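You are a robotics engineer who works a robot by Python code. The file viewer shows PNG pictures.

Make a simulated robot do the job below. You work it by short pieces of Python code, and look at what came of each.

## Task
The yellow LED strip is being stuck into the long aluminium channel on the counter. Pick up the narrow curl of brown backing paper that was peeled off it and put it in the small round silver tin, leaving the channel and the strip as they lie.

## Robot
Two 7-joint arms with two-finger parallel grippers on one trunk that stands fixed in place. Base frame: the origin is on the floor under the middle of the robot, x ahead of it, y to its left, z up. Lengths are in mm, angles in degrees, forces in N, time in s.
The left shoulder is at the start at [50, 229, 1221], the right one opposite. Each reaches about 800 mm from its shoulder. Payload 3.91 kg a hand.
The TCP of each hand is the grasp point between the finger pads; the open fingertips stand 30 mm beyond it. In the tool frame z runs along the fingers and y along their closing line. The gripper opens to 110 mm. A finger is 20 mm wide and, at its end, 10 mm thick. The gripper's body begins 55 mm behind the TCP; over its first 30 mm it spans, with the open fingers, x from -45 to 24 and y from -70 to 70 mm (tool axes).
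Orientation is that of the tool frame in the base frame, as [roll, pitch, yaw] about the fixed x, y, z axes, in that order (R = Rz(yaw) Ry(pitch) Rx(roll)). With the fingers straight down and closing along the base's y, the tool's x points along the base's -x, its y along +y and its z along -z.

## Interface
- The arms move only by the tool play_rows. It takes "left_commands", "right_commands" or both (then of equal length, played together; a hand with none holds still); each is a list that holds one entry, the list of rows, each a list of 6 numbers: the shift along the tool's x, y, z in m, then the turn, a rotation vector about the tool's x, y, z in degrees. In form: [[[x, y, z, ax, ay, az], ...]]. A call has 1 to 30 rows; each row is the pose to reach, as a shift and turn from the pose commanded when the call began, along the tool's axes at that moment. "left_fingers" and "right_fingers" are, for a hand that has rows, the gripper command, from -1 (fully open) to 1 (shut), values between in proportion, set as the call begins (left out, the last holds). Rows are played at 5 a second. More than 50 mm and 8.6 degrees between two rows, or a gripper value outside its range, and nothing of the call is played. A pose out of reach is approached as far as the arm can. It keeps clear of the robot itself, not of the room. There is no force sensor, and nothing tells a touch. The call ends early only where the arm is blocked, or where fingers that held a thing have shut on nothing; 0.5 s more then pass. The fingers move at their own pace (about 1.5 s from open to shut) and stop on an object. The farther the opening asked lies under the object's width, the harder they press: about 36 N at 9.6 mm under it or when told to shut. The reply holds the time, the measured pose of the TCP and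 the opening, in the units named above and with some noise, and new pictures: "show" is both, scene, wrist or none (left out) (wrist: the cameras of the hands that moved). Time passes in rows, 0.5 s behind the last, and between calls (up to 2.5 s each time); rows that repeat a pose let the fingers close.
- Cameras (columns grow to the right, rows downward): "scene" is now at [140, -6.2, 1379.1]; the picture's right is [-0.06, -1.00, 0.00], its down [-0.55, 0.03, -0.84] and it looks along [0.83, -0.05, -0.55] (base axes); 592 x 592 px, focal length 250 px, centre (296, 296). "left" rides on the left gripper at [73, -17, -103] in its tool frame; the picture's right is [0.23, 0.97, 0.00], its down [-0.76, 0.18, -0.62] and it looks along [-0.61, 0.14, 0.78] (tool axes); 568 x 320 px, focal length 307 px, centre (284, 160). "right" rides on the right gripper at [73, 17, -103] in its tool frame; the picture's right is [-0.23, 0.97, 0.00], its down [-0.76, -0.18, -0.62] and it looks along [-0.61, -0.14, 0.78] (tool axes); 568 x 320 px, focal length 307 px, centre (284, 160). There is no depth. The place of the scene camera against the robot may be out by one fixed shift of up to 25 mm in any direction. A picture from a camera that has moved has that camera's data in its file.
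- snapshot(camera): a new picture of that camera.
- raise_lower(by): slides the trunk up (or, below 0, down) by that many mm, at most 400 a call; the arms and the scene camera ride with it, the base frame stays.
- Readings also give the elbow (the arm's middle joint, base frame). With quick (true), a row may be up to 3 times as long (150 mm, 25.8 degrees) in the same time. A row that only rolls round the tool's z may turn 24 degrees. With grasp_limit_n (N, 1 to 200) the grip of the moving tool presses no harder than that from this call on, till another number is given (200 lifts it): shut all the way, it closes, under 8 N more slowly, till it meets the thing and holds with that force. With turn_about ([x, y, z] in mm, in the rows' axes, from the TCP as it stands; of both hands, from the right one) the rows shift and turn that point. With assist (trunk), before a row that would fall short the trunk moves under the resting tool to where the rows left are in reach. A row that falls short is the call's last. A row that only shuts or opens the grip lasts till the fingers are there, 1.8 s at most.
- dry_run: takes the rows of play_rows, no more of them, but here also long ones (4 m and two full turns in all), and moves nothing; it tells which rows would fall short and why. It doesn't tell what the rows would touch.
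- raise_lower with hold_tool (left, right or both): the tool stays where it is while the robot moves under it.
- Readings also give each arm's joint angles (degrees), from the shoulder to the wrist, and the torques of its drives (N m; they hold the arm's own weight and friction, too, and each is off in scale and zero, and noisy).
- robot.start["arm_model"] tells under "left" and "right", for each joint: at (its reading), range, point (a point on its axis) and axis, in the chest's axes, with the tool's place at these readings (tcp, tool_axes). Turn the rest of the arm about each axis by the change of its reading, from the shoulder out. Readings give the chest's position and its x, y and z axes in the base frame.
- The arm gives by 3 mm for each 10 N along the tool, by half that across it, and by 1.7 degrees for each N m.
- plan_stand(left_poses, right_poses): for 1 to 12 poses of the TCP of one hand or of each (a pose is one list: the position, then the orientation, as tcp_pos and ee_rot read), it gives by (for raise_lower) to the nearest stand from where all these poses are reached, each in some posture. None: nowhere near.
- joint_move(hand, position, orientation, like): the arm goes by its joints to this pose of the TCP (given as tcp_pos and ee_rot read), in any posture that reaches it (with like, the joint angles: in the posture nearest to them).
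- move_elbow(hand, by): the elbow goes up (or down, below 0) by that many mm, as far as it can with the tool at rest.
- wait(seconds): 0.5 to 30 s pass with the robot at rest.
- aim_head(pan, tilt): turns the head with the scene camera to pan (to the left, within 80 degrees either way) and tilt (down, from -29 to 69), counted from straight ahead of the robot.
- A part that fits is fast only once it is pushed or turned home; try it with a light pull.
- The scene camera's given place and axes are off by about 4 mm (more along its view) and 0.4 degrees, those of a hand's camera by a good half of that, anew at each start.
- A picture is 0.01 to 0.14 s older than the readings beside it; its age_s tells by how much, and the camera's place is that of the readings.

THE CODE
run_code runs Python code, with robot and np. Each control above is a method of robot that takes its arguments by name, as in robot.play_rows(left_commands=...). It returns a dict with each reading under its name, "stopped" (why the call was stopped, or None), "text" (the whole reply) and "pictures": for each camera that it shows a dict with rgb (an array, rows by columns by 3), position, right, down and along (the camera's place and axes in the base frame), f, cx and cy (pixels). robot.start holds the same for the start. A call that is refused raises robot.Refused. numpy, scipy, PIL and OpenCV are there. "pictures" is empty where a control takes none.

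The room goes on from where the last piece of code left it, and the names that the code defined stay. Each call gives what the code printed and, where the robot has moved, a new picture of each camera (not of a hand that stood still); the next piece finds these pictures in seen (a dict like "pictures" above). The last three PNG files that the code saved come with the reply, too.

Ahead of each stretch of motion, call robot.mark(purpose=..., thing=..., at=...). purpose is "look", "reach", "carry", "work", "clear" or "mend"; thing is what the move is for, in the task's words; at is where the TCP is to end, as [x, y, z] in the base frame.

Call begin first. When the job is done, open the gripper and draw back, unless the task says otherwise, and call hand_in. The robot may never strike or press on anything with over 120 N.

Request:
begin()

```text
The code runs in /workdir/runs/start0.
time: 0.0
left_tcp_pos: [437.3, 118.6, 1315.4]
left_ee_rot: [-179.9, -0.1, -179.8]
left_gripper_width: 109.8
left_joint angles: [125.1, 26.3, -88.0, 79.9, 119.5, -111.6, 60.1]
left_joint torques: [11.73, -1.2, 4.8, -2.56, 0.03, -0.01, -0.07]
left_elbow: [286.0, 347.6, 1383.7]
right_tcp_pos: [296.4, -188.3, 1279.4]
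right_ee_rot: [179.9, 0.0, 180.0]
right_gripper_width: 110.1
right_joint angles: [118.3, 48.6, -69.9, 116.9, -51.1, 115.2, -99.1]
right_joint torques: [8.7, -1.87, 4.77, -2.75, 0.02, 0.06, 0.07]
right_elbow: [241.3, -448.8, 1329.7]
trunk travel left (down, up): [-441.0, 62.0]
chest position: [0.9, 0.3, 1221.3]
chest axes: [[1.0, 0.0, 0.0], [0.0, 1.0, 0.0], [0.0, 0.0, 1.0]]
head pan, tilt: [-3.2, 33.3]
at 0 s; pictures: scene, right, left
```

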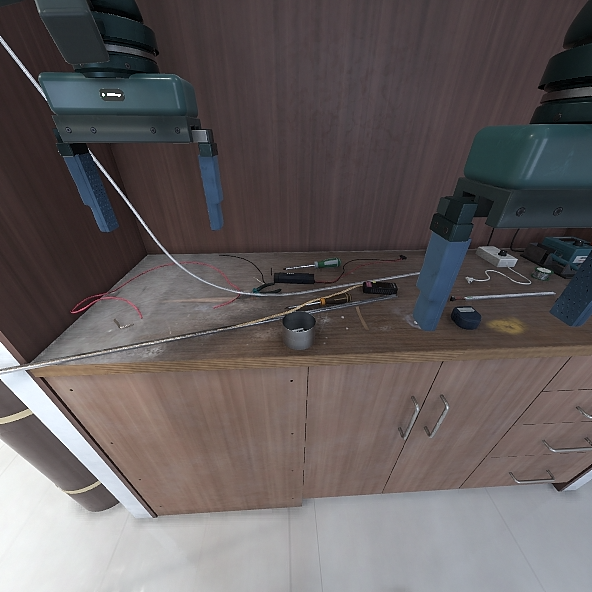

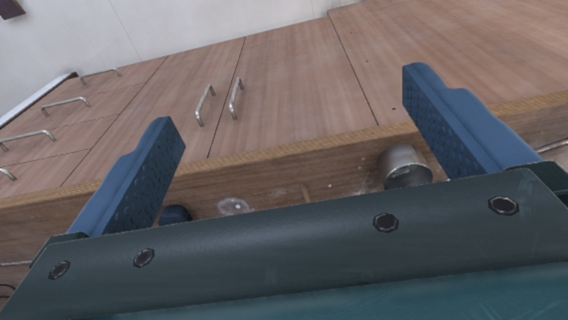

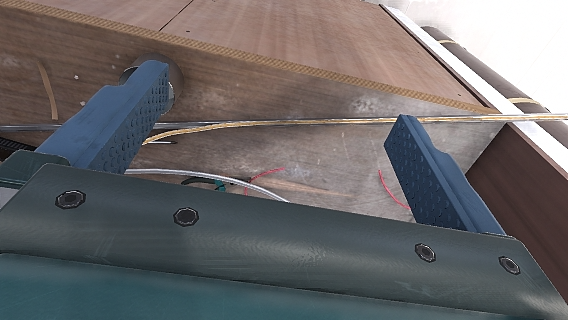

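```python
from PIL import Image
import numpy as np
S=robot.start
print(S.keys())
for k,p in S['pictures'].items():
    print(k,{a:b for a,b in p.items() if a!='rgb'})
print(S['arm_model'])
def crop(p,box,s,name):
    im=Image.fromarray(np.array(p['rgb']).astype(np.uint8)).crop(box)
    im.resize((im.width*s,im.height*s),Image.BICUBIC).save(name)
crop(S['pictures']['scene'],(230,240,450,380),5,'a.png')
crop(S['pictures']['left'],(0,20,220,190),5,'b.png')
crop(S['pictures']['right'],(200,120,460,230),4,'c.png')
```

```text
dict_keys(['stopped', 'text', 'time', 'left_tcp_pos', 'left_ee_rot', 'left_gripper_width', 'left_joint angles', 'left_joint torques', 'left_elbow', 'right_tcp_pos', 'right_ee_rot', 'right_gripper_width', 'right_joint angles', 'right_joint torques', 'right_elbow', 'trunk travel left (down, up)', 'chest position', 'chest axes', 'head pan, tilt', 'pictures', 'arm_model'])
scene {'position': array([ 140. ,   -6.2, 1379.1]), 'right': array([-0.0562, -0.9984,  0.    ]), 'down': array([-0.5484,  0.0308, -0.8357]), 'along': array([ 0.8344, -0.0469, -0.5492]), 'f': 250.5, 'cx': 296.0, 'cy': 296.0, 'age_s': 0.039}
right {'position': array([ 223.6, -172.1, 1382.8]), 'right': array([0.2285, 0.9736, 0.0011]), 'down': array([ 0.7609, -0.1793,  0.6236]), 'along': array([ 0.6073, -0.1417, -0.7817]), 'f': 307.1, 'cx': 284.0, 'cy': 160.0, 'age_s': 0.037}
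left {'position': array([ 364.2,  101.5, 1419. ]), 'right': array([-0.2278,  0.9738, -0.0024]), 'down': array([0.7607, 0.1795, 0.6238]), 'along': array([ 0.6078,  0.1402, -0.7815]), 'f': 307.1, 'cx': 284.0, 'cy': 160.0, 'age_s': 0.025}
{'left': {'at': [125.12, 26.31, -88.01, 79.94, 119.54, -111.59, 60.06], 'range': [[-66.0, 170.0], [-23.0, 147.0], [-147.0, 147.0], [2.0, 144.0], [-164.0, 164.0], [-115.0, 115.0], [-172.0, 172.0]], 'point': [[50.0, 164.6, 0.0], [50.0, 229.0, 0.0], [118.2, 270.2, 48.0], [284.1, 348.5, 165.5], [342.0, 283.1, 210.1], [437.0, 119.0, 285.4], [437.0, 118.9, 230.4]], 'axis': [[0.0, -1.0, 0.0], [-0.5753, 0.0, 0.818], [-0.7332, -0.4433, -0.5157], [0.5875, -0.0311, -0.8086], [-0.4652, 0.8047, -0.3689], [-0.8657, -0.5005, -0.0001], [-0.0005, 0.0008, 1.0]], 'slides': [False, False, False, False, False, False, False], 'tcp': [437.1, 118.8, 95.4], 'tool_axes': [[-1.0, -0.0017, -0.0005], [-0.0017, 1.0, -0.0008], [0.0005, -0.0008, -1.0]]}, 'right': {'at': [118.33, 48.64, -69.86, 116.94, -51.09, 115.16, -99.12], 'range': [[-66.0, 170.0], [-23.0, 147.0], [-147.0, 147.0], [2.0, 144.0], [-164.0, 164.0], [-115.0, 115.0], [-172.0, 172.0]], 'point': [[50.0, -164.6, 0.0], [50.0, -229.0, 0.0], [104.1, -298.8, 29.2], [239.4, -449.3, 110.0], [267.7, -371.3, 162.3], [297.1, -189.1, 249.2], [297.1, -189.1, 194.2]], 'axis': [[0.0, -1.0, 0.0], [0.4746, 0.0, -0.8802], [0.5816, -0.7506, 0.3136], [-0.6731, -0.2275, 0.7037], [0.1438, 0.8931, 0.4263], [-0.9873, 0.1591, -0.0003], [0.0005, 0.0012, -1.0]], 'slides': [False, False, False, False, False, False, False], 'tcp': [297.2, -188.9, 59.2], 'tool_axes': [[-1.0, 0.0007, -0.0005], [0.0007, 1.0, 0.0012], [0.0005, 0.0012, -1.0]]}}
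at 0 s; pictures: a.png, b.png, c.png
```

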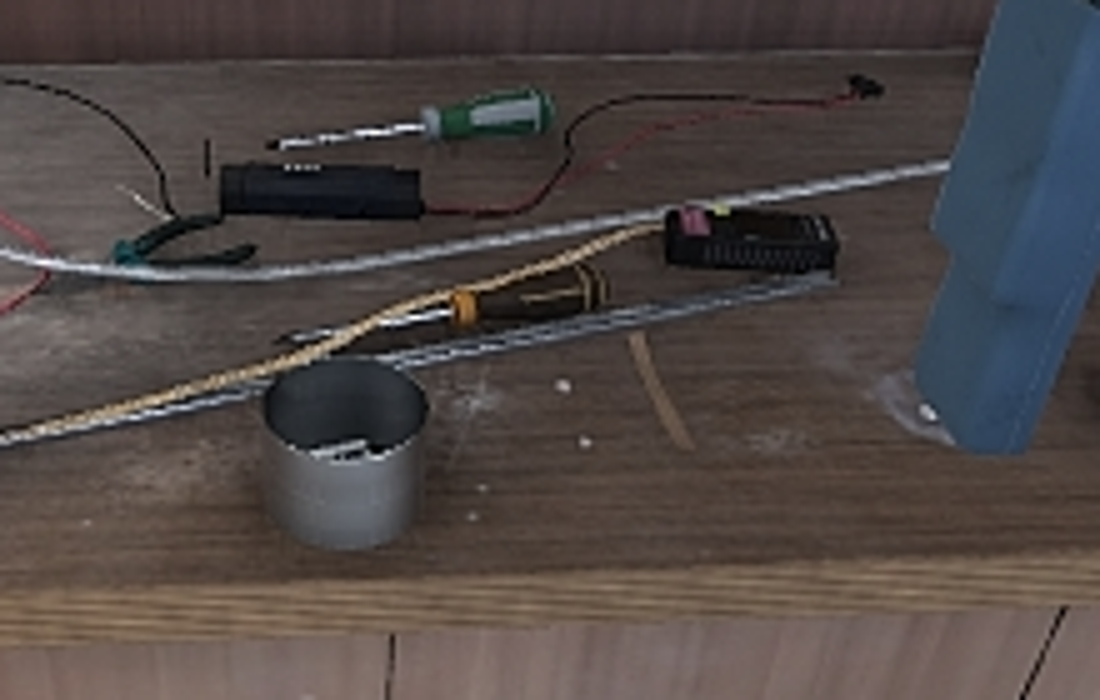

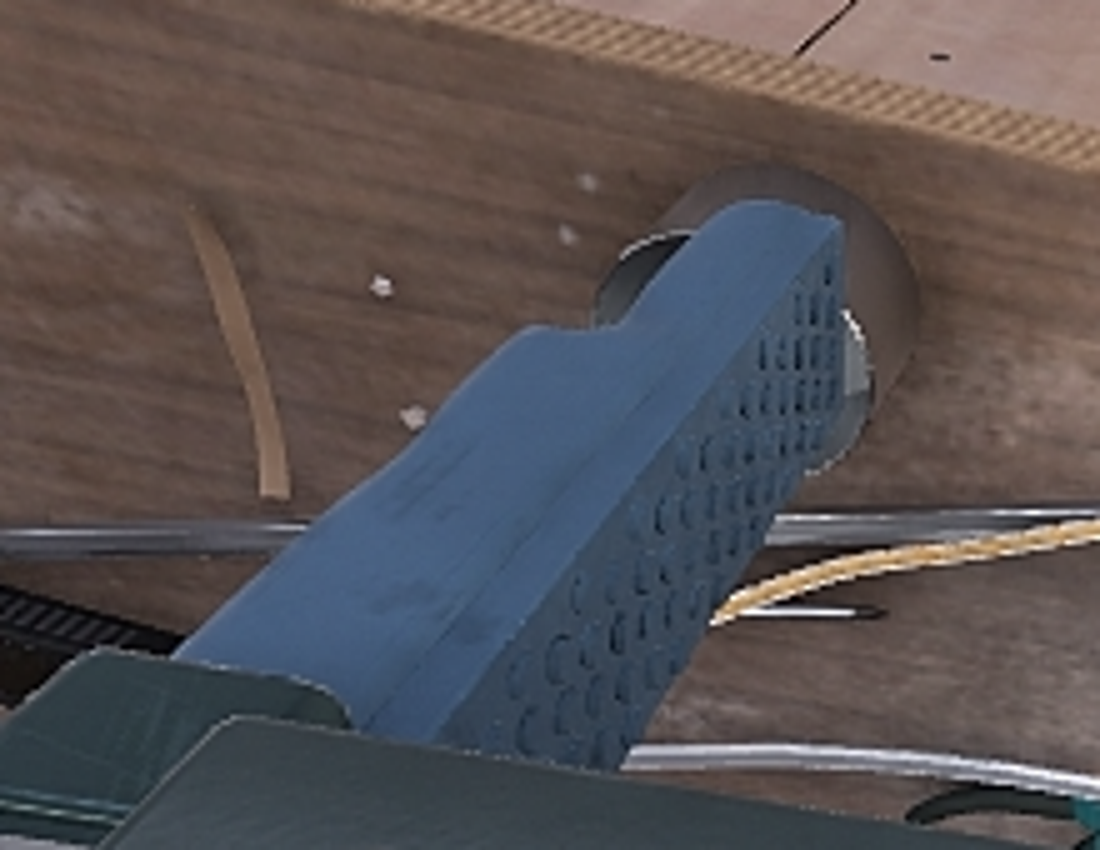

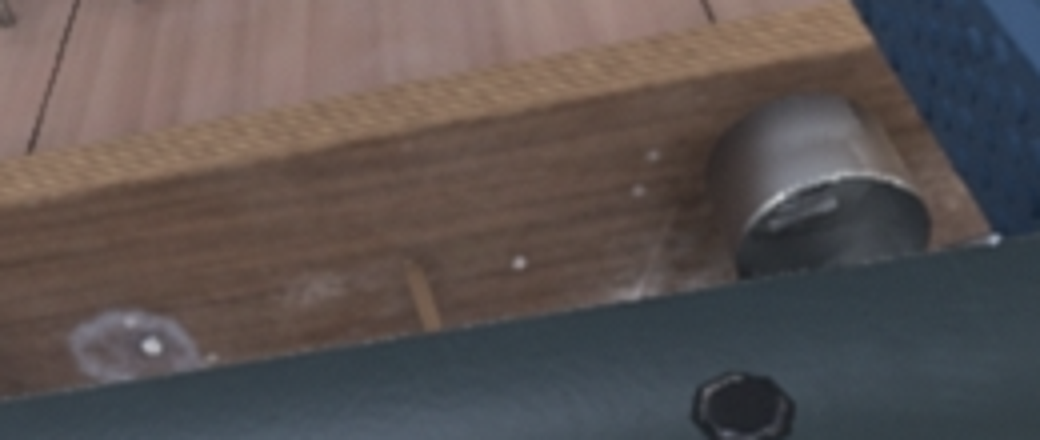

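```python
def ray(p,u,v):
    d=p['along']+p['right']*(u-p['cx'])/p['f']+p['down']*(v-p['cy'])/p['f']
    return np.array(p['position'],float),d/np.linalg.norm(d)
def tri(obs):
    A=np.zeros((3,3));b=np.zeros(3);rs=[ray(*o) for o in obs]
    for o,d in rs:
        M=np.eye(3)-np.outer(d,d);A+=M;b+=M@o
    x=np.linalg.solve(A,b)
    return x.round(1),[round(float(np.linalg.norm(np.cross(x-o,d))),1) for o,d in rs]
def onz(p,u,v,z):
    o,d=ray(p,u,v);return (o+d*(z-o[2])/d[2]).round(1)
def proj(p,X):
    r=np.array(X)-p['position'];z=r@p['along']
    return np.array([p['cx']+p['f']*(r@p['right'])/z,p['cy']+p['f']*(r@p['down'])/z]).T
sc,le,ri=[S['pictures'][k] for k in('scene','left','right')]
a=lambda x,y:(sc,230+x/5,240+y/5)
b=lambda x,y:(le,x/5,20+y/5)
c=lambda x,y:(ri,200+x/4,120+y/4)
for n,o in dict(sp1=[a(586,442),b(381,286),c(519,263)],sp2=[a(563,386),b(412,417)],sp3=[a(483,488),b(568,235),c(638,190)],sp4=[a(473,516),b(587,182),c(654,155)],near=[a(686,448),b(193,208),c(411,262)],far=[a(636,334),b(275,497)],sp5=[a(928,412),c(151,346)]).items():
    print(n,tri(o), tri(o[1:]) if len(o)==3 else '')
crop(sc,(430,220,592,360),6,'a.png')
crop(sc,(0,230,300,400),4,'b.png')
crop(le,(120,80,568,240),3,'c.png')
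```

```text
sp1 (array([ 641.8, -176.7,  945.8]), [7.5, 4.3, 3.9]) (array([ 639.5, -178.7,  951.7]), [0.8, 0.8])
sp2 (array([ 682.6, -170.4,  951.3]), [5.7, 5.7]) 
sp3 (array([ 610.9, -116.7,  943.9]), [7.1, 4.3, 3.4]) (array([ 608.9, -119.1,  949.3]), [0.5, 0.5])
sp4 (array([ 590.8, -108.3,  944.7]), [7.2, 4.5, 3.3]) (array([ 588.9, -110.8,  950.7]), [0.3, 0.3])
near (array([ 625.2, -225.8,  951.6]), [7.6, 4.0, 4.0]) (array([ 623.7, -228.6,  955.1]), [0.8, 0.8])
far (array([ 726.1, -222.1,  953.1]), [5.0, 5.0]) 
sp5 (array([ 694. , -389.1,  910.4]), [1.8, 1.8])
at 0 s; pictures: a.png, b.png, c.png
```

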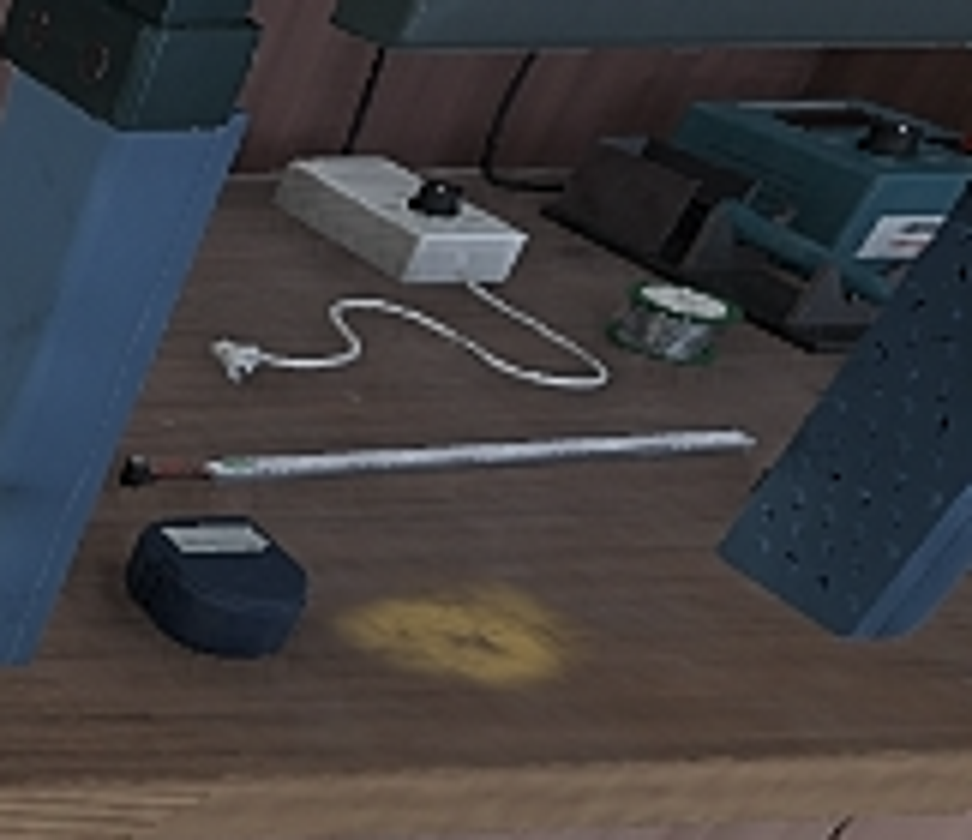

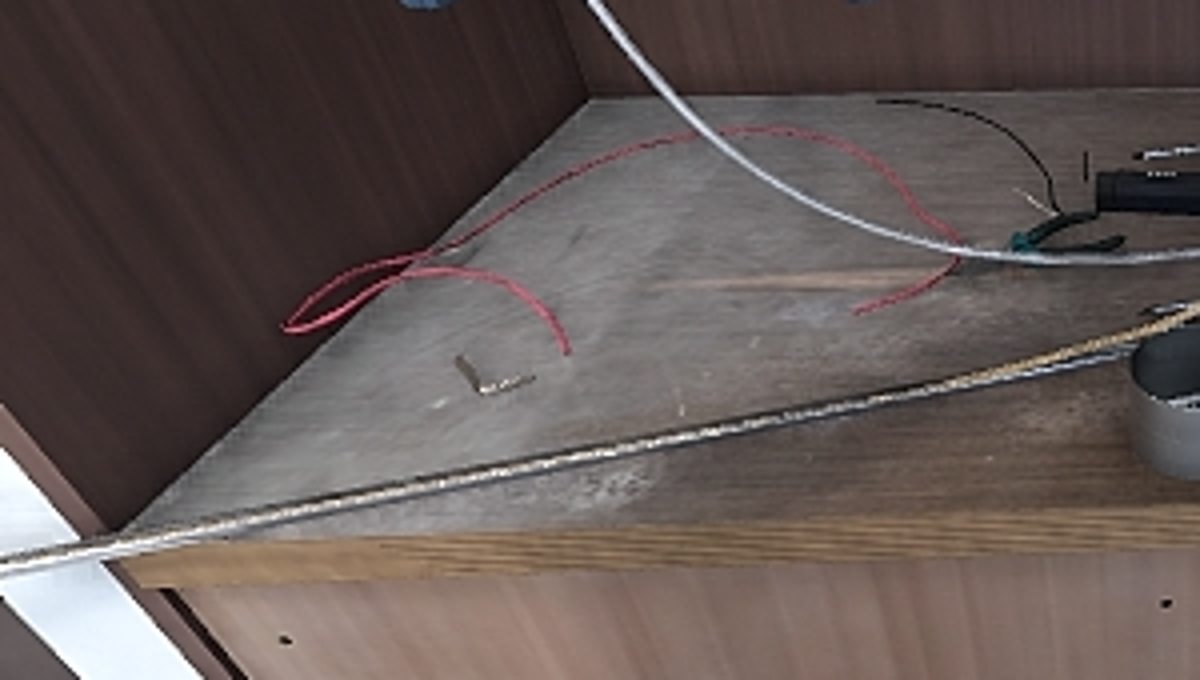

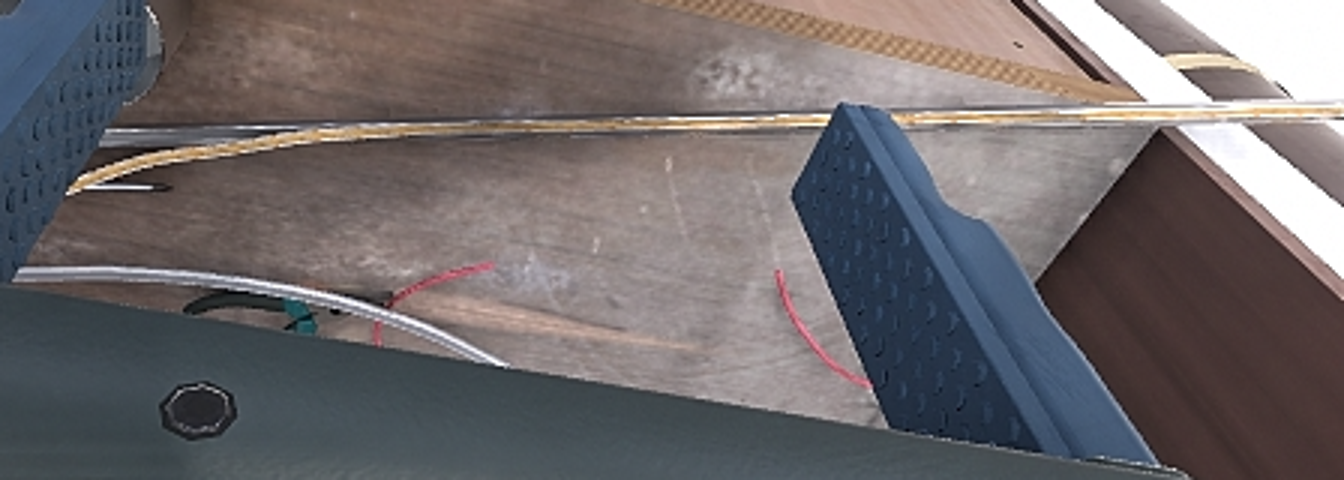

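```python
from scipy.optimize import least_squares
def avg(cam,n=6):
    ps=[robot.snapshot(camera=cam)['pictures'][cam] for i in range(n)]
    p=dict(ps[0]);p['rgb']=np.mean([q['rgb'].astype(float) for q in ps],0)
    for k in('position','right','down','along'):p[k]=np.mean([q[k] for q in ps],0)
    return p
sc0,le0,ri0=avg('scene'),avg('left'),avg('right')
for p in(sc0,le0,ri0):print(p['position'],p['along'])
crop(sc0,(275,295,385,355),10,'a.png')
crop(le0,(20,45,100,135),10,'b.png')
crop(ri0,(290,135,440,210),8,'c.png')
```

```text
[ 140.    -6.2 1379.1] [ 0.8344 -0.0469 -0.5492]
[ 364.2  101.5 1419. ] [ 0.6078  0.1402 -0.7815]
[ 223.6 -172.1 1382.8] [ 0.6073 -0.1417 -0.7817]
at 0 s; pictures: a.png, b.png, c.png
```

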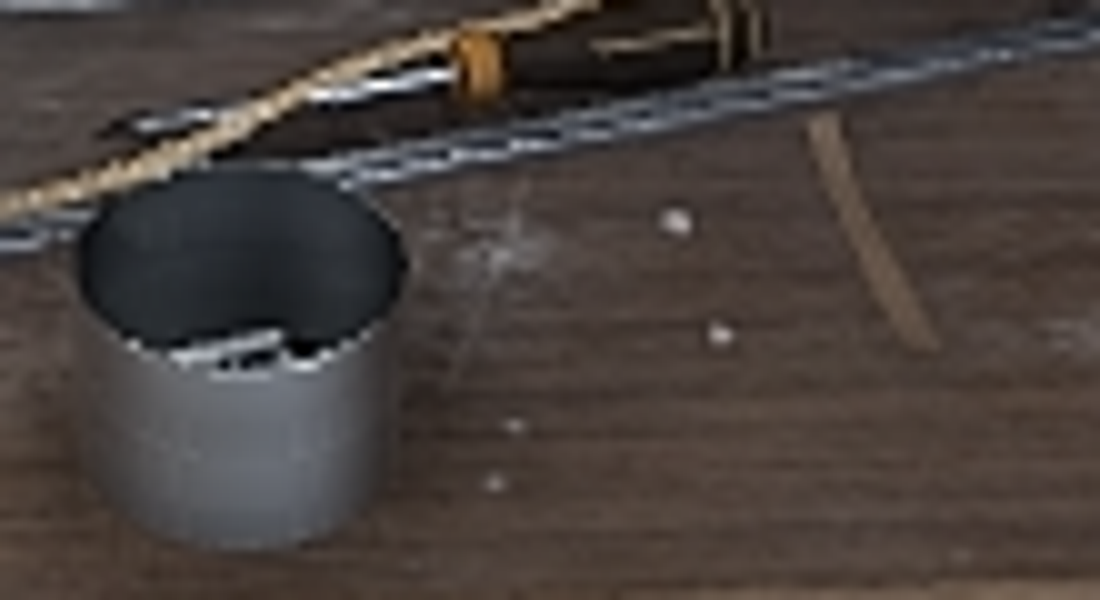

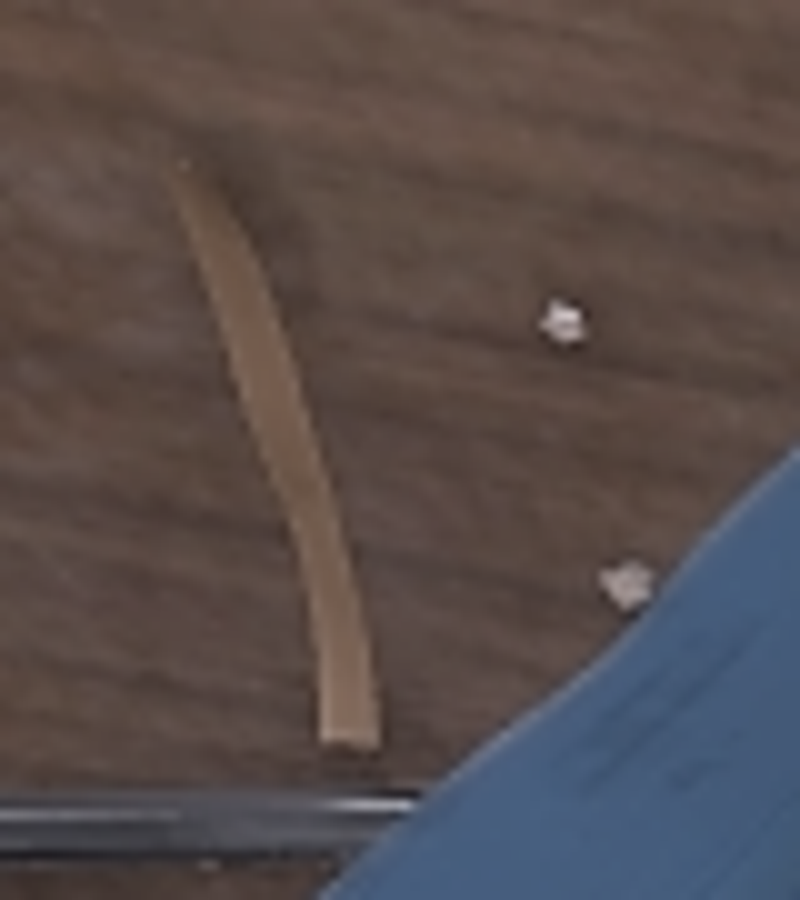

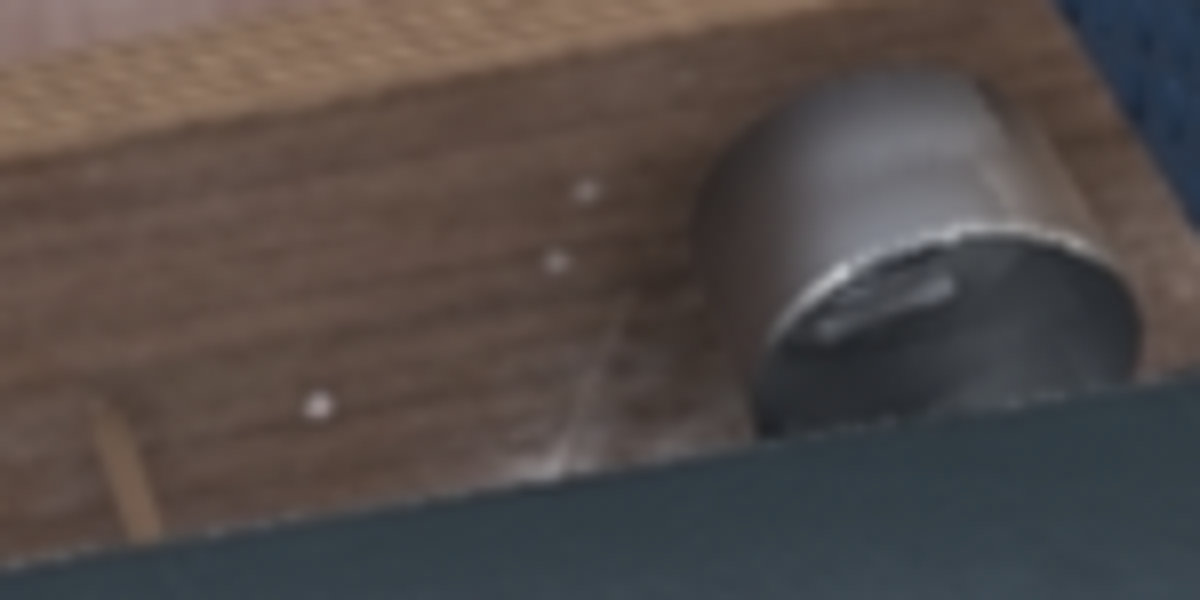

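```python
A=lambda x,y:(275+x/10,295+y/10)
B=lambda x,y:(20+x/10,45+y/10)
C=lambda x,y:(290+x/8,135+y/8)
pts=[(A(720,334),B(563,322),C(318,405)),(A(514,426),(568/5,20+235/5),C(556,262)),(A(495,483),(587/5,20+182/5),C(585,190)),
 ((291.5,380.5),(939/5,20+57/5),(393,108)),]
X=[tri([(le0,*p[1]),(ri0,*p[2])]) for p in pts];print(X)
def res(s):
    q=dict(sc0);q['position']=sc0['position']+s
    return np.r_[np.concatenate([proj(q,x[0])-p[0] for x,p in zip(X,pts)]),s/30]
r=least_squares(res,[0,0,0]);print(r.x,r.fun.round(2))
sc1=dict(sc0);sc1['position']=sc0['position']+r.x;SH=r.x
print('sp2',tri([(sc1,*A(677,221)),(le0,*B(627,584))]))
print('far',tri([(sc1,*A(823,117)),(le0,*B(350,745))]))
print('near',tri([(sc1,*A(925,348)),(le0,*B(185,170)),(ri0,*C(102,400))]))
for uv in[(185,170),(225,260),(265,380),(305,490),(335,600),(350,745),(320,742),(382,747)]:print(uv,onz(le0,*B(*uv),952))
for uv in[(925,348),(890,290),(860,230),(835,170),(823,117)]:print(uv,onz(sc1,*A(*uv),952))
# tin
rimS=[A(*u) for u in[(76,262),(410,262),(243,163),(243,374),(130,342),(360,340),(130,190),(350,190)]]
rimR=[C(*u) for u in[(755,400),(775,335),(840,270),(950,233),(1060,238),(1120,280),(1143,335)]]
rimL=[(x/5,20+y/5) for x,y in[(594,310),(625,255),(680,232),(850,315),(873,390),(815,472)]]
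botS=[A(*u) for u in[(240,552),(150,528),(330,528)]]
botR=[C(*u) for u in[(890,65),(780,108),(705,180)]]
botL=[(x/5,20+y/5) for x,y in[(770,162),(870,205),(918,300)]]
def res(q):
    o=[]
    for p,L,z,rr in[(sc1,rimS,q[3],q[2]),(ri0,rimR,q[3],q[2]),(le0,rimL,q[3],q[2]),(sc1,botS,q[4],q[2]),(ri0,botR,q[4],q[2]),(le0,botL,q[4],q[2])]:
        for u in L:
            oo,d=ray(p,*u);x=oo+d*(z-oo[2])/d[2];o.append(np.hypot(*(x[:2]-q[:2]))-rr)
    return o
r=least_squares(res,[610,-50,38,1010,950]);print(r.x,np.round(r.fun,1))
```

```text
[(array([ 639.6, -178.7,  951.3]), [0.7, 0.7]), (array([ 609. , -119.1,  949.6]), [0.7, 0.7]), (array([ 589.4, -111.3,  949.7]), [0.4, 0.4]), (array([562.4, -30.4, 846.1]), [0.1, 0.1])]
[  2.99111162 -10.41095975   5.4304785 ] [-0.16 -0.24 -0.25 -0.11 -0.25 -0.25  0.7   0.59  0.1  -0.35  0.18]
sp2 (array([ 688.2, -177.8,  949.7]), [0.6, 0.6])
far (array([ 732.5, -230.4,  951.2]), [0.9, 0.9])
near (array([ 623.6, -228.4,  955.7]), [1.0, 0.6, 0.7])
(185, 170) [ 625.3 -230.4  952. ]
(225, 260) [ 639.7 -228.   952. ]
(265, 380) [ 660.2 -226.7  952. ]
(305, 490) [ 679.8 -225.   952. ]
(335, 600) [ 700.8 -224.8  952. ]
(350, 745) [ 731.2 -228.8  952. ]
(320, 742) [ 731.7 -233.8  952. ]
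(382, 747) [ 730.3 -223.4  952. ]
(925, 348) [ 629.4 -230.7  952. ]
(890, 290) [ 653.1 -228.3  952. ]
(860, 230) [ 679.1 -227.3  952. ]
(835, 170) [ 706.7 -227.7  952. ]
(823, 117) [ 732.5 -231.   952. ]
[ 609.03684357  -49.5967028    39.4186953  1005.45737949  950.14655648] [-0.6  1.6  0.   0.5 -1.1  0.1 -0.6  0.4 -0.5 -0.2  0.4 -0.8 -0.6 -1.
 -0.  -0.5 -0.3  0.4  1.5  0.9  0.1  1.2 -0.5  0.   0.  -1.7 -0.4  0.5
  1.1  0.1]
at 0 s; pictures: none, as the robot has not moved
```

```python
from scipy.spatial.transform import Rotation as Ro, Slerp
R0=Ro.from_euler('xyz',[180,0,180],degrees=True)
def ori(tilt=0,yaw=0,roll=0):
    return Ro.from_euler('z',yaw,degrees=True)*Ro.from_euler('x',roll,degrees=True)*Ro.from_euler('y',-tilt,degrees=True)*R0
cmd=dict(p=np.array([296.6,-188.8,1279.8]),R=Ro.from_euler('xyz',[179.94,0,180],degrees=True))
def rows_of(poses):
    Ri=cmd['R'].inv()
    return [list(Ri.apply(np.array(p)-cmd['p'])/1000)+list((Ri*R).as_rotvec(degrees=True)) for p,R in poses]
def line(p,R,n,p0=None,Rs=None,ease=True):
    p0=cmd['p'] if p0 is None else np.array(p0,float);Rs=cmd['R'] if Rs is None else Rs
    sl=Slerp([0,1],Ro.concatenate([Rs,R]));o=[]
    for i in range(1,n+1):
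        t=i/n;t=t*t*(3-2*t) if ease else t
        o.append((p0+(np.array(p)-p0)*t,sl(t)))
    return o
def dry(poses):
    print(robot.dry_run(right_commands=[rows_of(poses)])['text'])
def play(poses,fingers=None,**k):
    if fingers is not None:k['right_fingers']=fingers
    r=robot.play_rows(right_commands=[rows_of(poses)],**k)
    cmd['p']=np.array(poses[-1][0],float);cmd['R']=poses[-1][1]
    print('\n'.join(l for l in r['text'].split('\n') if not l.startswith('left')));return r
print(ori(15).as_matrix().round(2))
for x,t in[(640,0),(640,5),(650,8),(665,10),(680,12),(700,18)]:
    print('--',x,t);dry([((610,-227,1060),ori(12)),((x-30*np.sin(np.radians(t)),-227,981),ori(t))])
print(onz(sc1,300,360,950),onz(sc1,400,354,950))
```

```text
[[-0.97  0.    0.26]
 [ 0.    1.    0.  ]
 [-0.26  0.   -0.97]]
-- 640 0
every row is in reach
-- 640 5
every row is in reach
-- 650 8
every row is in reach
-- 665 10
every row is in reach
-- 680 12
every row is in reach
-- 700 18
every row is in reach
[538.  -47.9 950. ] [ 543.2 -282.4  950. ]
at 0 s; pictures: scene
```

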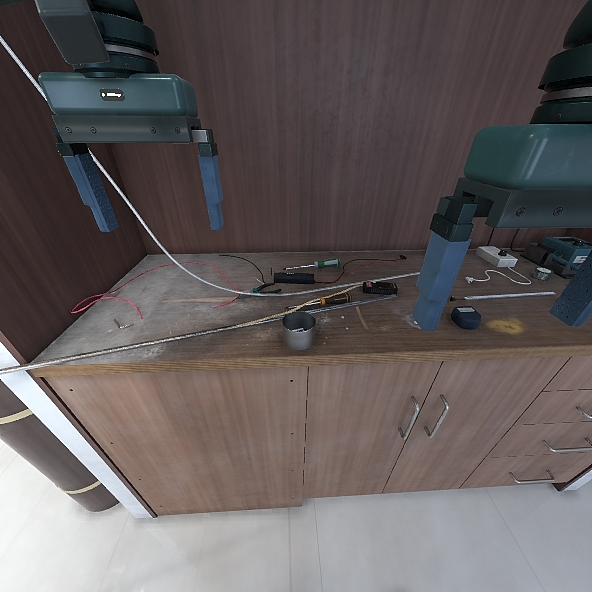

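```python
def bez(P,Rb,n,rs=(0,1)):
    P=[cmd['p']]+[np.array(p,float) for p in P];sl=Slerp([0,1],Ro.concatenate([cmd['R'],Rb]));o=[]
    for i in range(1,n+1):
        t=i/n;t=t*t*(3-2*t);Q=P
        while len(Q)>1:Q=[Q[j]*(1-t)+Q[j+1]*t for j in range(len(Q)-1)]
        o.append((Q[0],sl(float(np.clip((t-rs[0])/(rs[1]-rs[0]),0,1)))))
    return o
path=bez([(590,-222,1200),(632,-227,1045)],ori(8),18)
dry(path)
robot.mark(purpose='reach',thing='curl of brown backing paper',at=[632,-227,1045])
r=play(path,fingers=0.2)
ri1=avg('right');le1=avg('left');sc2=avg('scene');sc2['position']=sc2['position']+SH
crop(ri1,(200,0,380,200),5,'a.png')
```

```text
every row is in reach
time: 4.0
right_tcp_pos: [632.0, -227.6, 1046.1]
right_ee_rot: [-179.8, 7.8, -179.9]
right_gripper_width: 44.4
right_joint angles: [95.6, 27.0, -99.5, 56.0, -85.8, 80.3, -151.3]
right_joint torques: [16.32, -0.37, 5.81, -0.73, -0.07, -0.1, 0.01]
right_elbow: [334.6, -352.2, 1246.2]
right joints allow a turn about the tool's z of: [320.0, -20.0]
trunk travel left (down, up): [-441.0, 62.0]
chest position: [-0.2, -1.4, 1220.2]
chest axes: [[1.0, 0.0, 0.0], [0.0, 1.0, 0.0], [0.0, 0.0, 1.0]]
head pan, tilt: [-3.2, 33.3]
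at 4 s; pictures: scene, right, a.png
```

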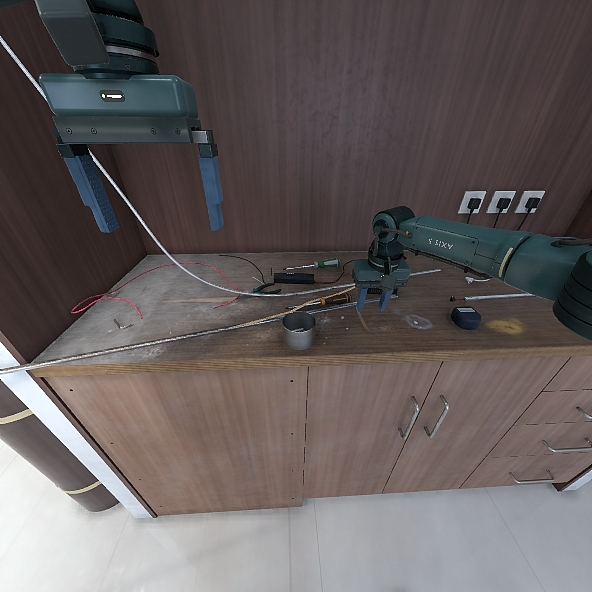

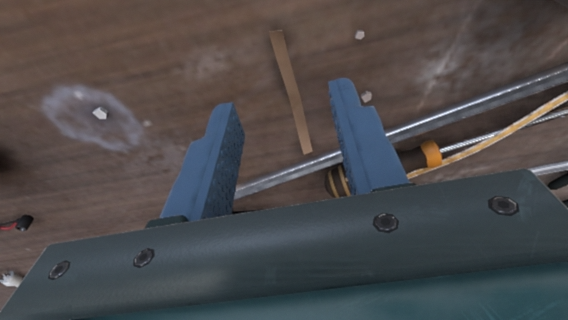

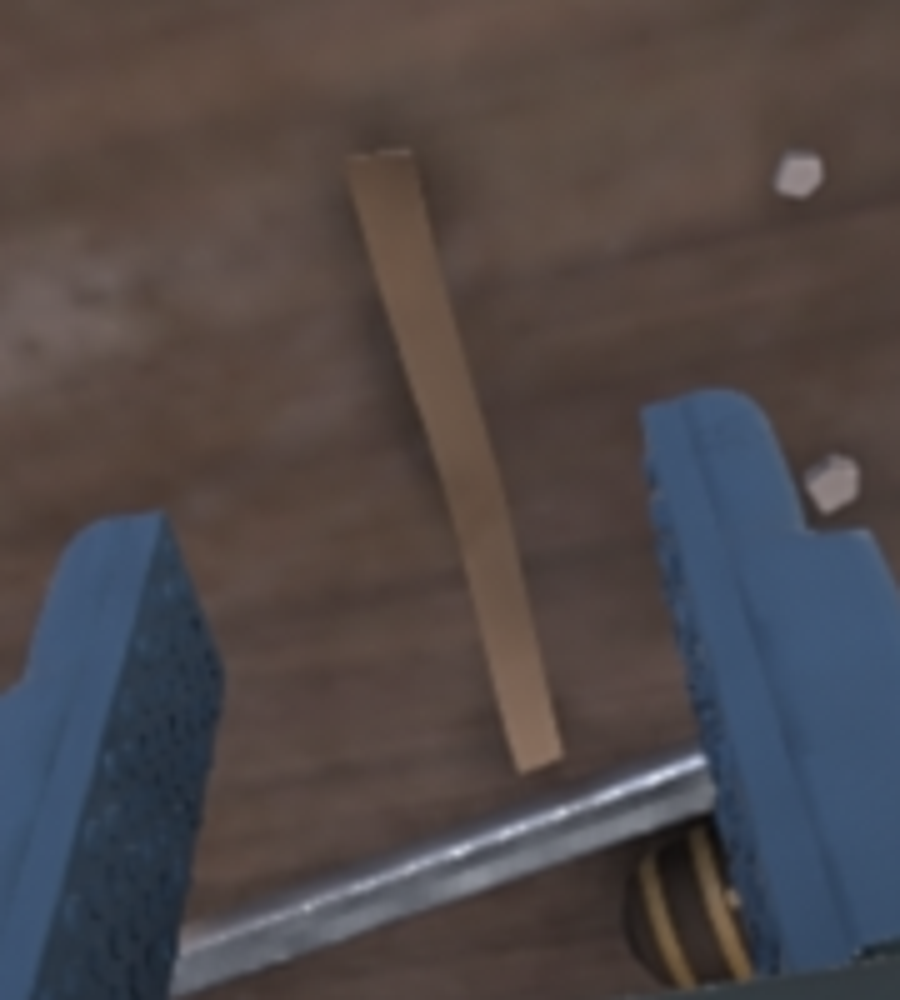

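```python
D=lambda x,y:(200+x/5,y/5)
print(ri1['position'],le1['position'],sc2['position'])
def toolpose(p):
    cr=np.array([-0.228,0.9737,0]);ca=np.array([-0.6076,-0.1415,0.7815]);cr/=np.linalg.norm(cr);ca-=cr*(ca@cr);ca/=np.linalg.norm(ca);cd=np.cross(ca,cr)
    R=np.c_[p['right'],p['down'],p['along']]@np.c_[cr,cd,ca].T
    return p['position']-R@np.array([73,17,-103]),R
tp,tR=toolpose(ri1);print(tp,Ro.from_matrix(tR).as_euler('xyz',degrees=True))
for q,u in[((10,-22.2,30),(163,512)),((-10,-22.2,30),(224,665)),((10,22.2,30),(642,410))]:
    print(proj(ri1,tp+tR@np.array(q)),D(*u))
print('sp1',tri([(ri1,*D(799,175)),(le0,*B(563,322))]),tri([(ri1,*D(799,175)),(ri0,*C(318,405))]))
print('sp2',tri([(ri1,*D(834,483)),(le0,*B(627,584))]))
print('sp5',tri([(ri1,100.5,114),c(151,346)]))
print('farR',tri([(ri1,*D(520,775)),(le0,*B(320,742))]),'farL',tri([(ri1,*D(565,757)),(le0,*B(382,747))]))
print('nearR',tri([(ri1,*D(346,158)),(le0,*B(165,175))]),'nearL',tri([(ri1,*D(412,151)),(le0,*B(192,162))]))
def enh(p,box,s,name):
    a_=np.array(p['rgb'],float)[box[1]:box[3],box[0]:box[2]]
    lo,hi=np.percentile(a_,1),np.percentile(a_,99.7)
    im=Image.fromarray(np.clip((a_-lo)/(hi-lo)*255,0,255).astype(np.uint8));im.resize((im.width*s,im.height*s),Image.BICUBIC).save(name)
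enh(ri1,(250,20,330,160),8,'a.png');enh(le0,(25,52,70,122),16,'b.png')
```

```text
[ 545.9 -210.8 1137. ] [ 364.2  101.6 1419. ] [ 142.99111162  -16.61095975 1385.2304785 ]
[ 632.13467581 -227.76756665 1044.79307398] [-179.93413985    7.74050526 -179.90055521]
[234.53339446 101.71187066] (232.6, 102.4)
[247.04894483 135.36643249] (244.8, 133.0)
[326.18076676  81.93619839] (328.4, 82.0)
sp1 (array([ 639.1, -178.4,  950.8]), [0.0, 0.0]) (array([ 637.3, -179. ,  954.6]), [0.1, 0.1])
sp2 (array([ 686.2, -175.8,  951.6]), [0.2, 0.2])
sp5 (array([ 653.1, -368.8,  952.8]), [0.8, 0.8])
farR (array([ 727.7, -230.1,  957.3]), [0.1, 0.1]) farL (array([ 729.3, -222.4,  953.5]), [0.1, 0.1])
nearR (array([ 623.7, -231.6,  954.7]), [1.5, 1.5]) nearL (array([ 620.4, -223.8,  959.4]), [0.8, 0.8])
at 4 s; pictures: a.png, b.png
```

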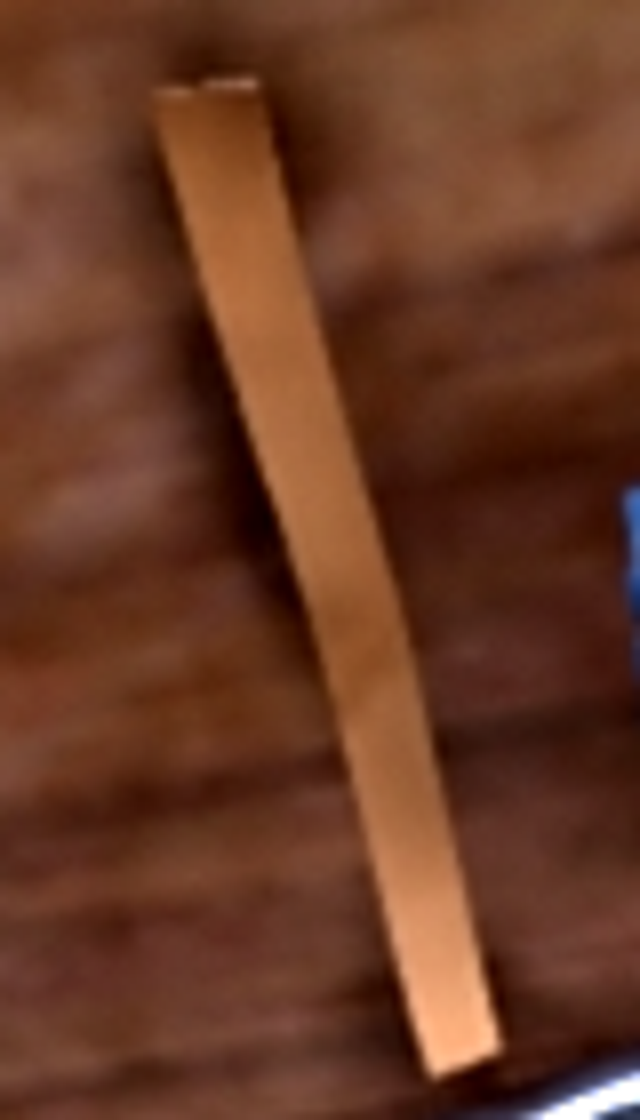

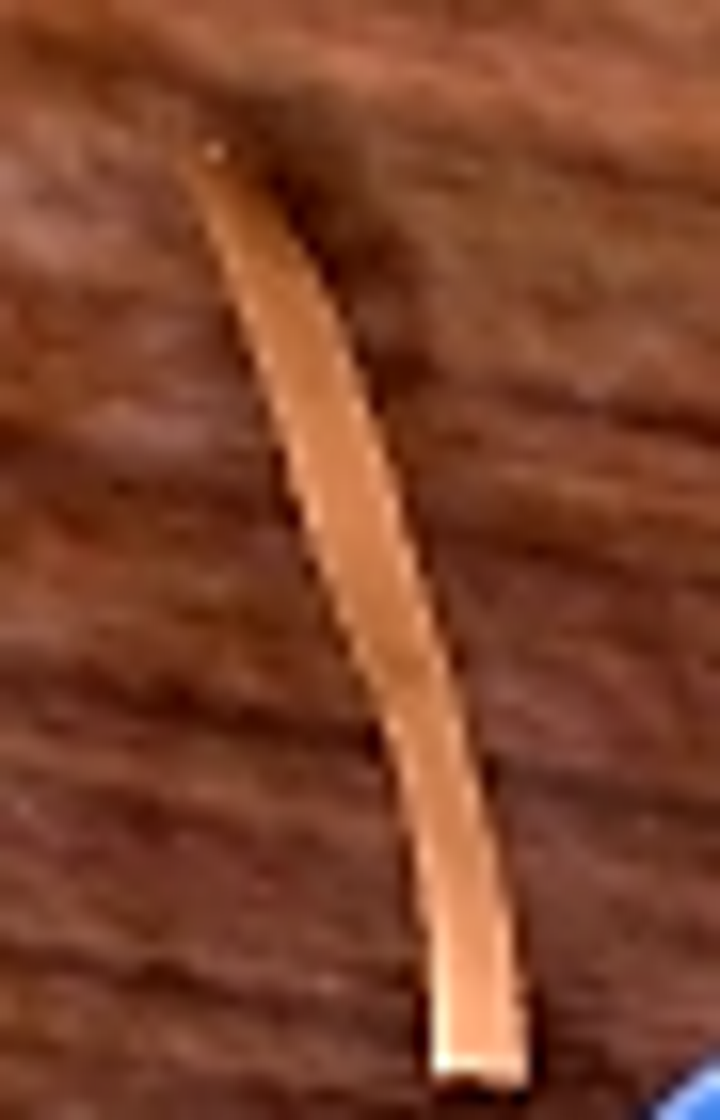

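```python
eR=[[(153,92),(180,220),(225,360),(270,500),(315,630),(350,780),(390,940),(428,1080)],[(260,82),(295,220),(333,360),(370,500),(408,630),(440,780),(475,940),(503,1052)]]
eL=[[(140,50),(185,165),(230,280),(270,420),(312,560),(372,700),(410,840),(432,950),(435,1072)],[(220,150),(310,265),(375,420),(425,560),(465,700),(495,840),(520,950),(530,1085)]]
E3=[]
for er,el in zip(eR,eL):
    el=np.array(el)/16+[25,52];E=[]
    for u in er:
        o,d=ray(ri1,250+u[0]/8,20+u[1]/8);zs=np.arange(940,975,.1)
        Xs=o+np.outer((zs-o[2])/d[2],d);uv=proj(le0,Xs)
        e=np.abs(uv[:,0]-np.interp(uv[:,1],el[:,1],el[:,0]));E.append(Xs[e.argmin()])
    E3.append(np.array(E));print(np.round(E,1))
# counter plane by texture match between hand cameras
import cv2
def ortho(p,z,xs,ys):
    Xg,Yg=np.meshgrid(xs,ys,indexing='ij');P=np.c_[Xg.ravel(),Yg.ravel(),np.full(Xg.size,z)]
    uv=(proj(p,P)-.5).astype(np.float32).reshape(*Xg.shape,2)
    return cv2.remap(np.array(p['rgb'],np.float32),uv[...,0],uv[...,1],cv2.INTER_CUBIC)
def hp(i):
    g=i.mean(2);return cv2.GaussianBlur(g,(0,0),1.5)-cv2.GaussianBlur(g,(0,0),8)
for xs,ys in[(np.arange(612,680),np.arange(-290,-245)),(np.arange(605,660),np.arange(-165,-125)),(np.arange(610,715),np.arange(-215,-188))]:
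    zs=np.arange(940,960,.5);cc=[np.corrcoef(hp(ortho(ri1,z,xs,ys)).ravel(),hp(ortho(le0,z,xs,ys)).ravel())[0,1] for z in zs]
    print(zs[np.argmax(cc)],max(cc))
```

```text
[[ 622.2 -232.   954.4]
 [ 633.7 -232.8  951.6]
 [ 646.2 -232.3  951.6]
 [ 659.6 -231.6  952.2]
 [ 673.7 -230.6  952.1]
 [ 693.6 -231.4  949. ]
 [ 714.4 -231.5  949.7]
 [ 729.3 -230.7  955.8]]
[[ 621.2 -223.6  959.5]
 [ 635.8 -224.   951.7]
 [ 649.6 -223.8  949.4]
 [ 664.5 -223.5  947.7]
 [ 678.7 -222.8  947.9]
 [ 696.6 -223.   948. ]
 [ 717.1 -223.1  949.1]
 [ 729.8 -222.6  953.2]]
940.0 0.5213143125863636
940.0 0.13532839293666427
959.5 0.12057219958870778
at 4 s; pictures: none, as the robot has not moved
```

```python
G=np.array([636.5,-227.5,979.5])
robot.mark(purpose='reach',thing='curl of brown backing paper',at=list(G))
r=play(line(G,ori(3),8),fingers=0.5)
ri2=avg('right');le2=avg('left')
print(toolpose(ri2)[0])
crop(ri2,(180,30,400,270),4,'a.png');crop(le2,(0,40,110,140),9,'b.png')
```

```text
time: 5.9
right_tcp_pos: [637.3, -227.3, 979.5]
right_ee_rot: [179.9, 3.4, -179.9]
right_gripper_width: 27.3
right_joint angles: [88.6, 21.9, -99.8, 45.3, -84.9, 78.6, -156.8]
right_joint torques: [16.87, 0.69, 4.67, -0.08, 0.04, 0.0, 0.05]
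right_elbow: [343.1, -325.4, 1212.8]
right joints allow a turn about the tool's z of: [330.0, -10.0]
trunk travel left (down, up): [-441.0, 62.0]
chest position: [-0.2, -1.4, 1220.2]
chest axes: [[1.0, 0.0, 0.0], [0.0, 1.0, 0.0], [0.0, 0.0, 1.0]]
head pan, tilt: [-3.2, 33.3]
[ 637.02517588 -226.91019985  981.70081863]
at 6 s; pictures: scene, right, a.png, b.png
```

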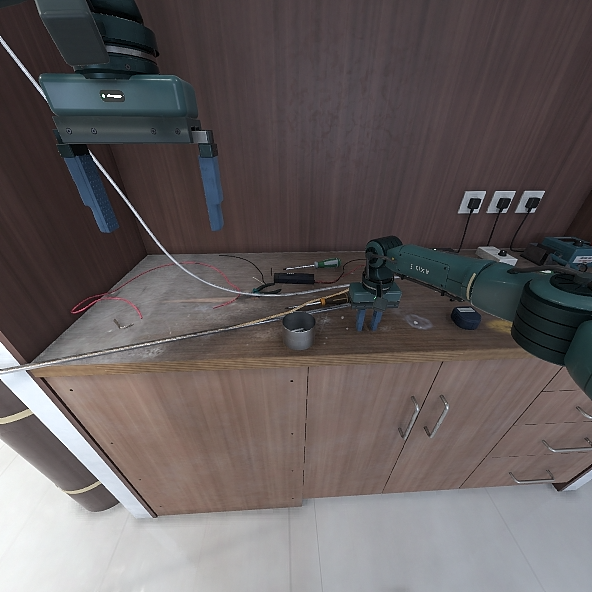

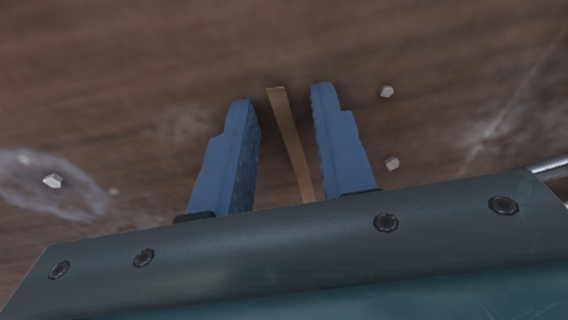

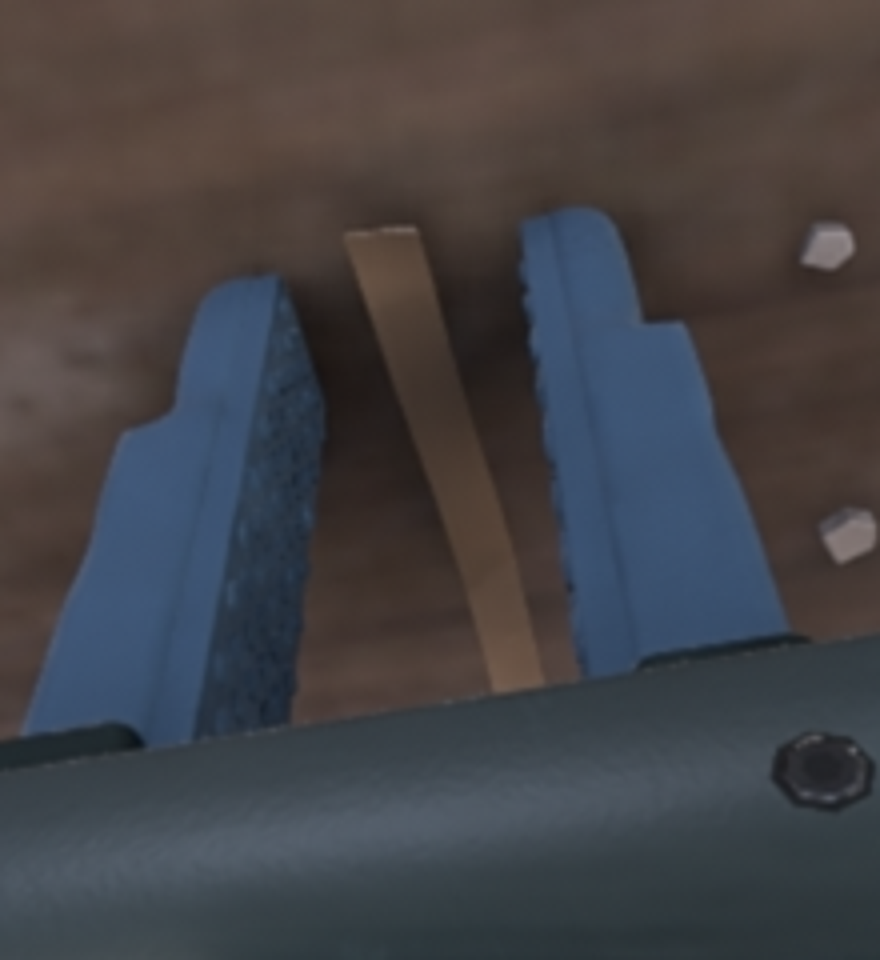

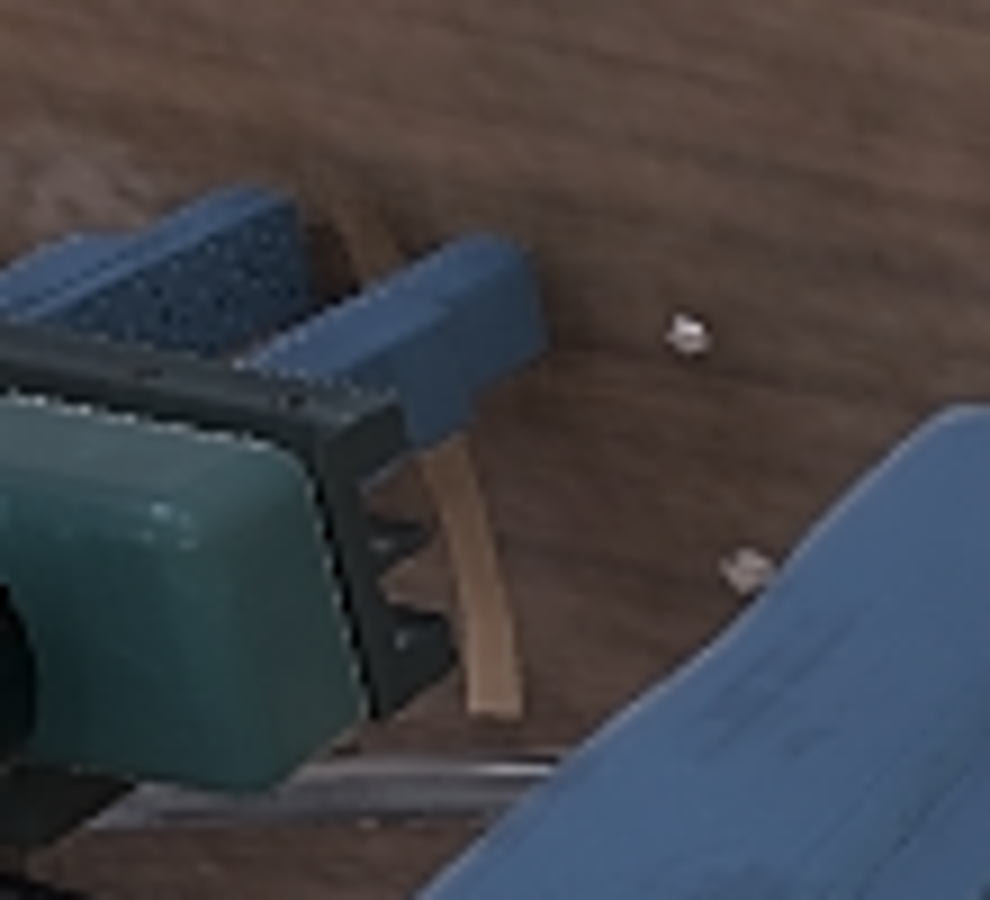

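```python
F=lambda x,y:(ri2,180+x/4,30+y/4);H=lambda x,y:(le2,x/9,40+y/9)
print('tip near',tri([F(277,275),H(297,200)]),'tip far',tri([F(327,410),H(315,305)]))
print('sp1',tri([F(828,246),H(687,333)]),'sp2',tri([F(849,535),H(746,570)]))
print('sp1 rr',tri([F(828,246),(ri1,*D(799,175))]),tri([F(849,535),(ri1,*D(834,483))]),tri([(ri2,52.5,181),(ri1,100.5,114)]))
print('end',tri([F(416,228),(le0,25+220/16,52+150/16)]))
print(ri2['position'],seen['right']['position'],toolpose(seen['right'])[0])
for i in range(4):
    q=robot.snapshot(camera='right');print(q['pictures']['right']['position'],q.get('right_tcp_pos'))
```

```text
tip near (array([ 631. , -242.8,  946.7]), [0.4, 0.4]) tip far (array([ 648. , -240.9,  952.5]), [0.6, 0.6])
sp1 (array([ 638.8, -177.7,  952.3]), [0.8, 0.8]) sp2 (array([ 685.9, -175.1,  953.1]), [0.7, 0.7])
sp1 rr (array([ 633.1, -180.4,  962.6]), [0.1, 0.1]) (array([ 678.6, -177.6,  961.3]), [0.1, 0.1]) (array([ 650.3, -364.2,  957. ]), [0.3, 0.3])
end (array([ 619.8, -223. ,  962. ]), [1.1, 1.1])
[ 558.  -210.2 1080.2] [ 558.  -210.2 1080.2] [ 637.02517588 -226.91019985  981.70081863]
[ 558.  -210.2 1080.2] None
[ 558.  -210.2 1080.2] None
[ 558.  -210.2 1080.2] None
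[ 558.  -210.2 1080.2] None
at 6 s; pictures: none, as the robot has not moved
```

```python
robot.mark(purpose='reach',thing='curl of brown backing paper',at=list(G))
r=play([(G,ori(3))],fingers=1,grasp_limit_n=8)
ri3=avg('right')
crop(ri3,(180,30,400,270),4,'a.png')
```

```text
time: 7.6
right_tcp_pos: [636.5, -226.9, 982.0]
right_ee_rot: [-180.0, 3.2, -179.9]
right_gripper_width: 1.2
right_joint angles: [88.6, 21.6, -99.8, 44.8, -84.8, 79.0, -157.1]
right_joint torques: [16.25, 0.59, 4.13, -0.12, 0.09, -0.04, 0.07]
right_elbow: [343.9, -324.8, 1211.0]
right joints allow a turn about the tool's z of: [330.0, -10.0]
trunk travel left (down, up): [-441.0, 62.0]
chest position: [-0.3, -1.4, 1220.2]
chest axes: [[1.0, 0.0, 0.0002], [0.0, 1.0, 0.0], [-0.0002, 0.0, 1.0]]
head pan, tilt: [-3.2, 33.3]
at 8 s; pictures: scene, right, a.png
```

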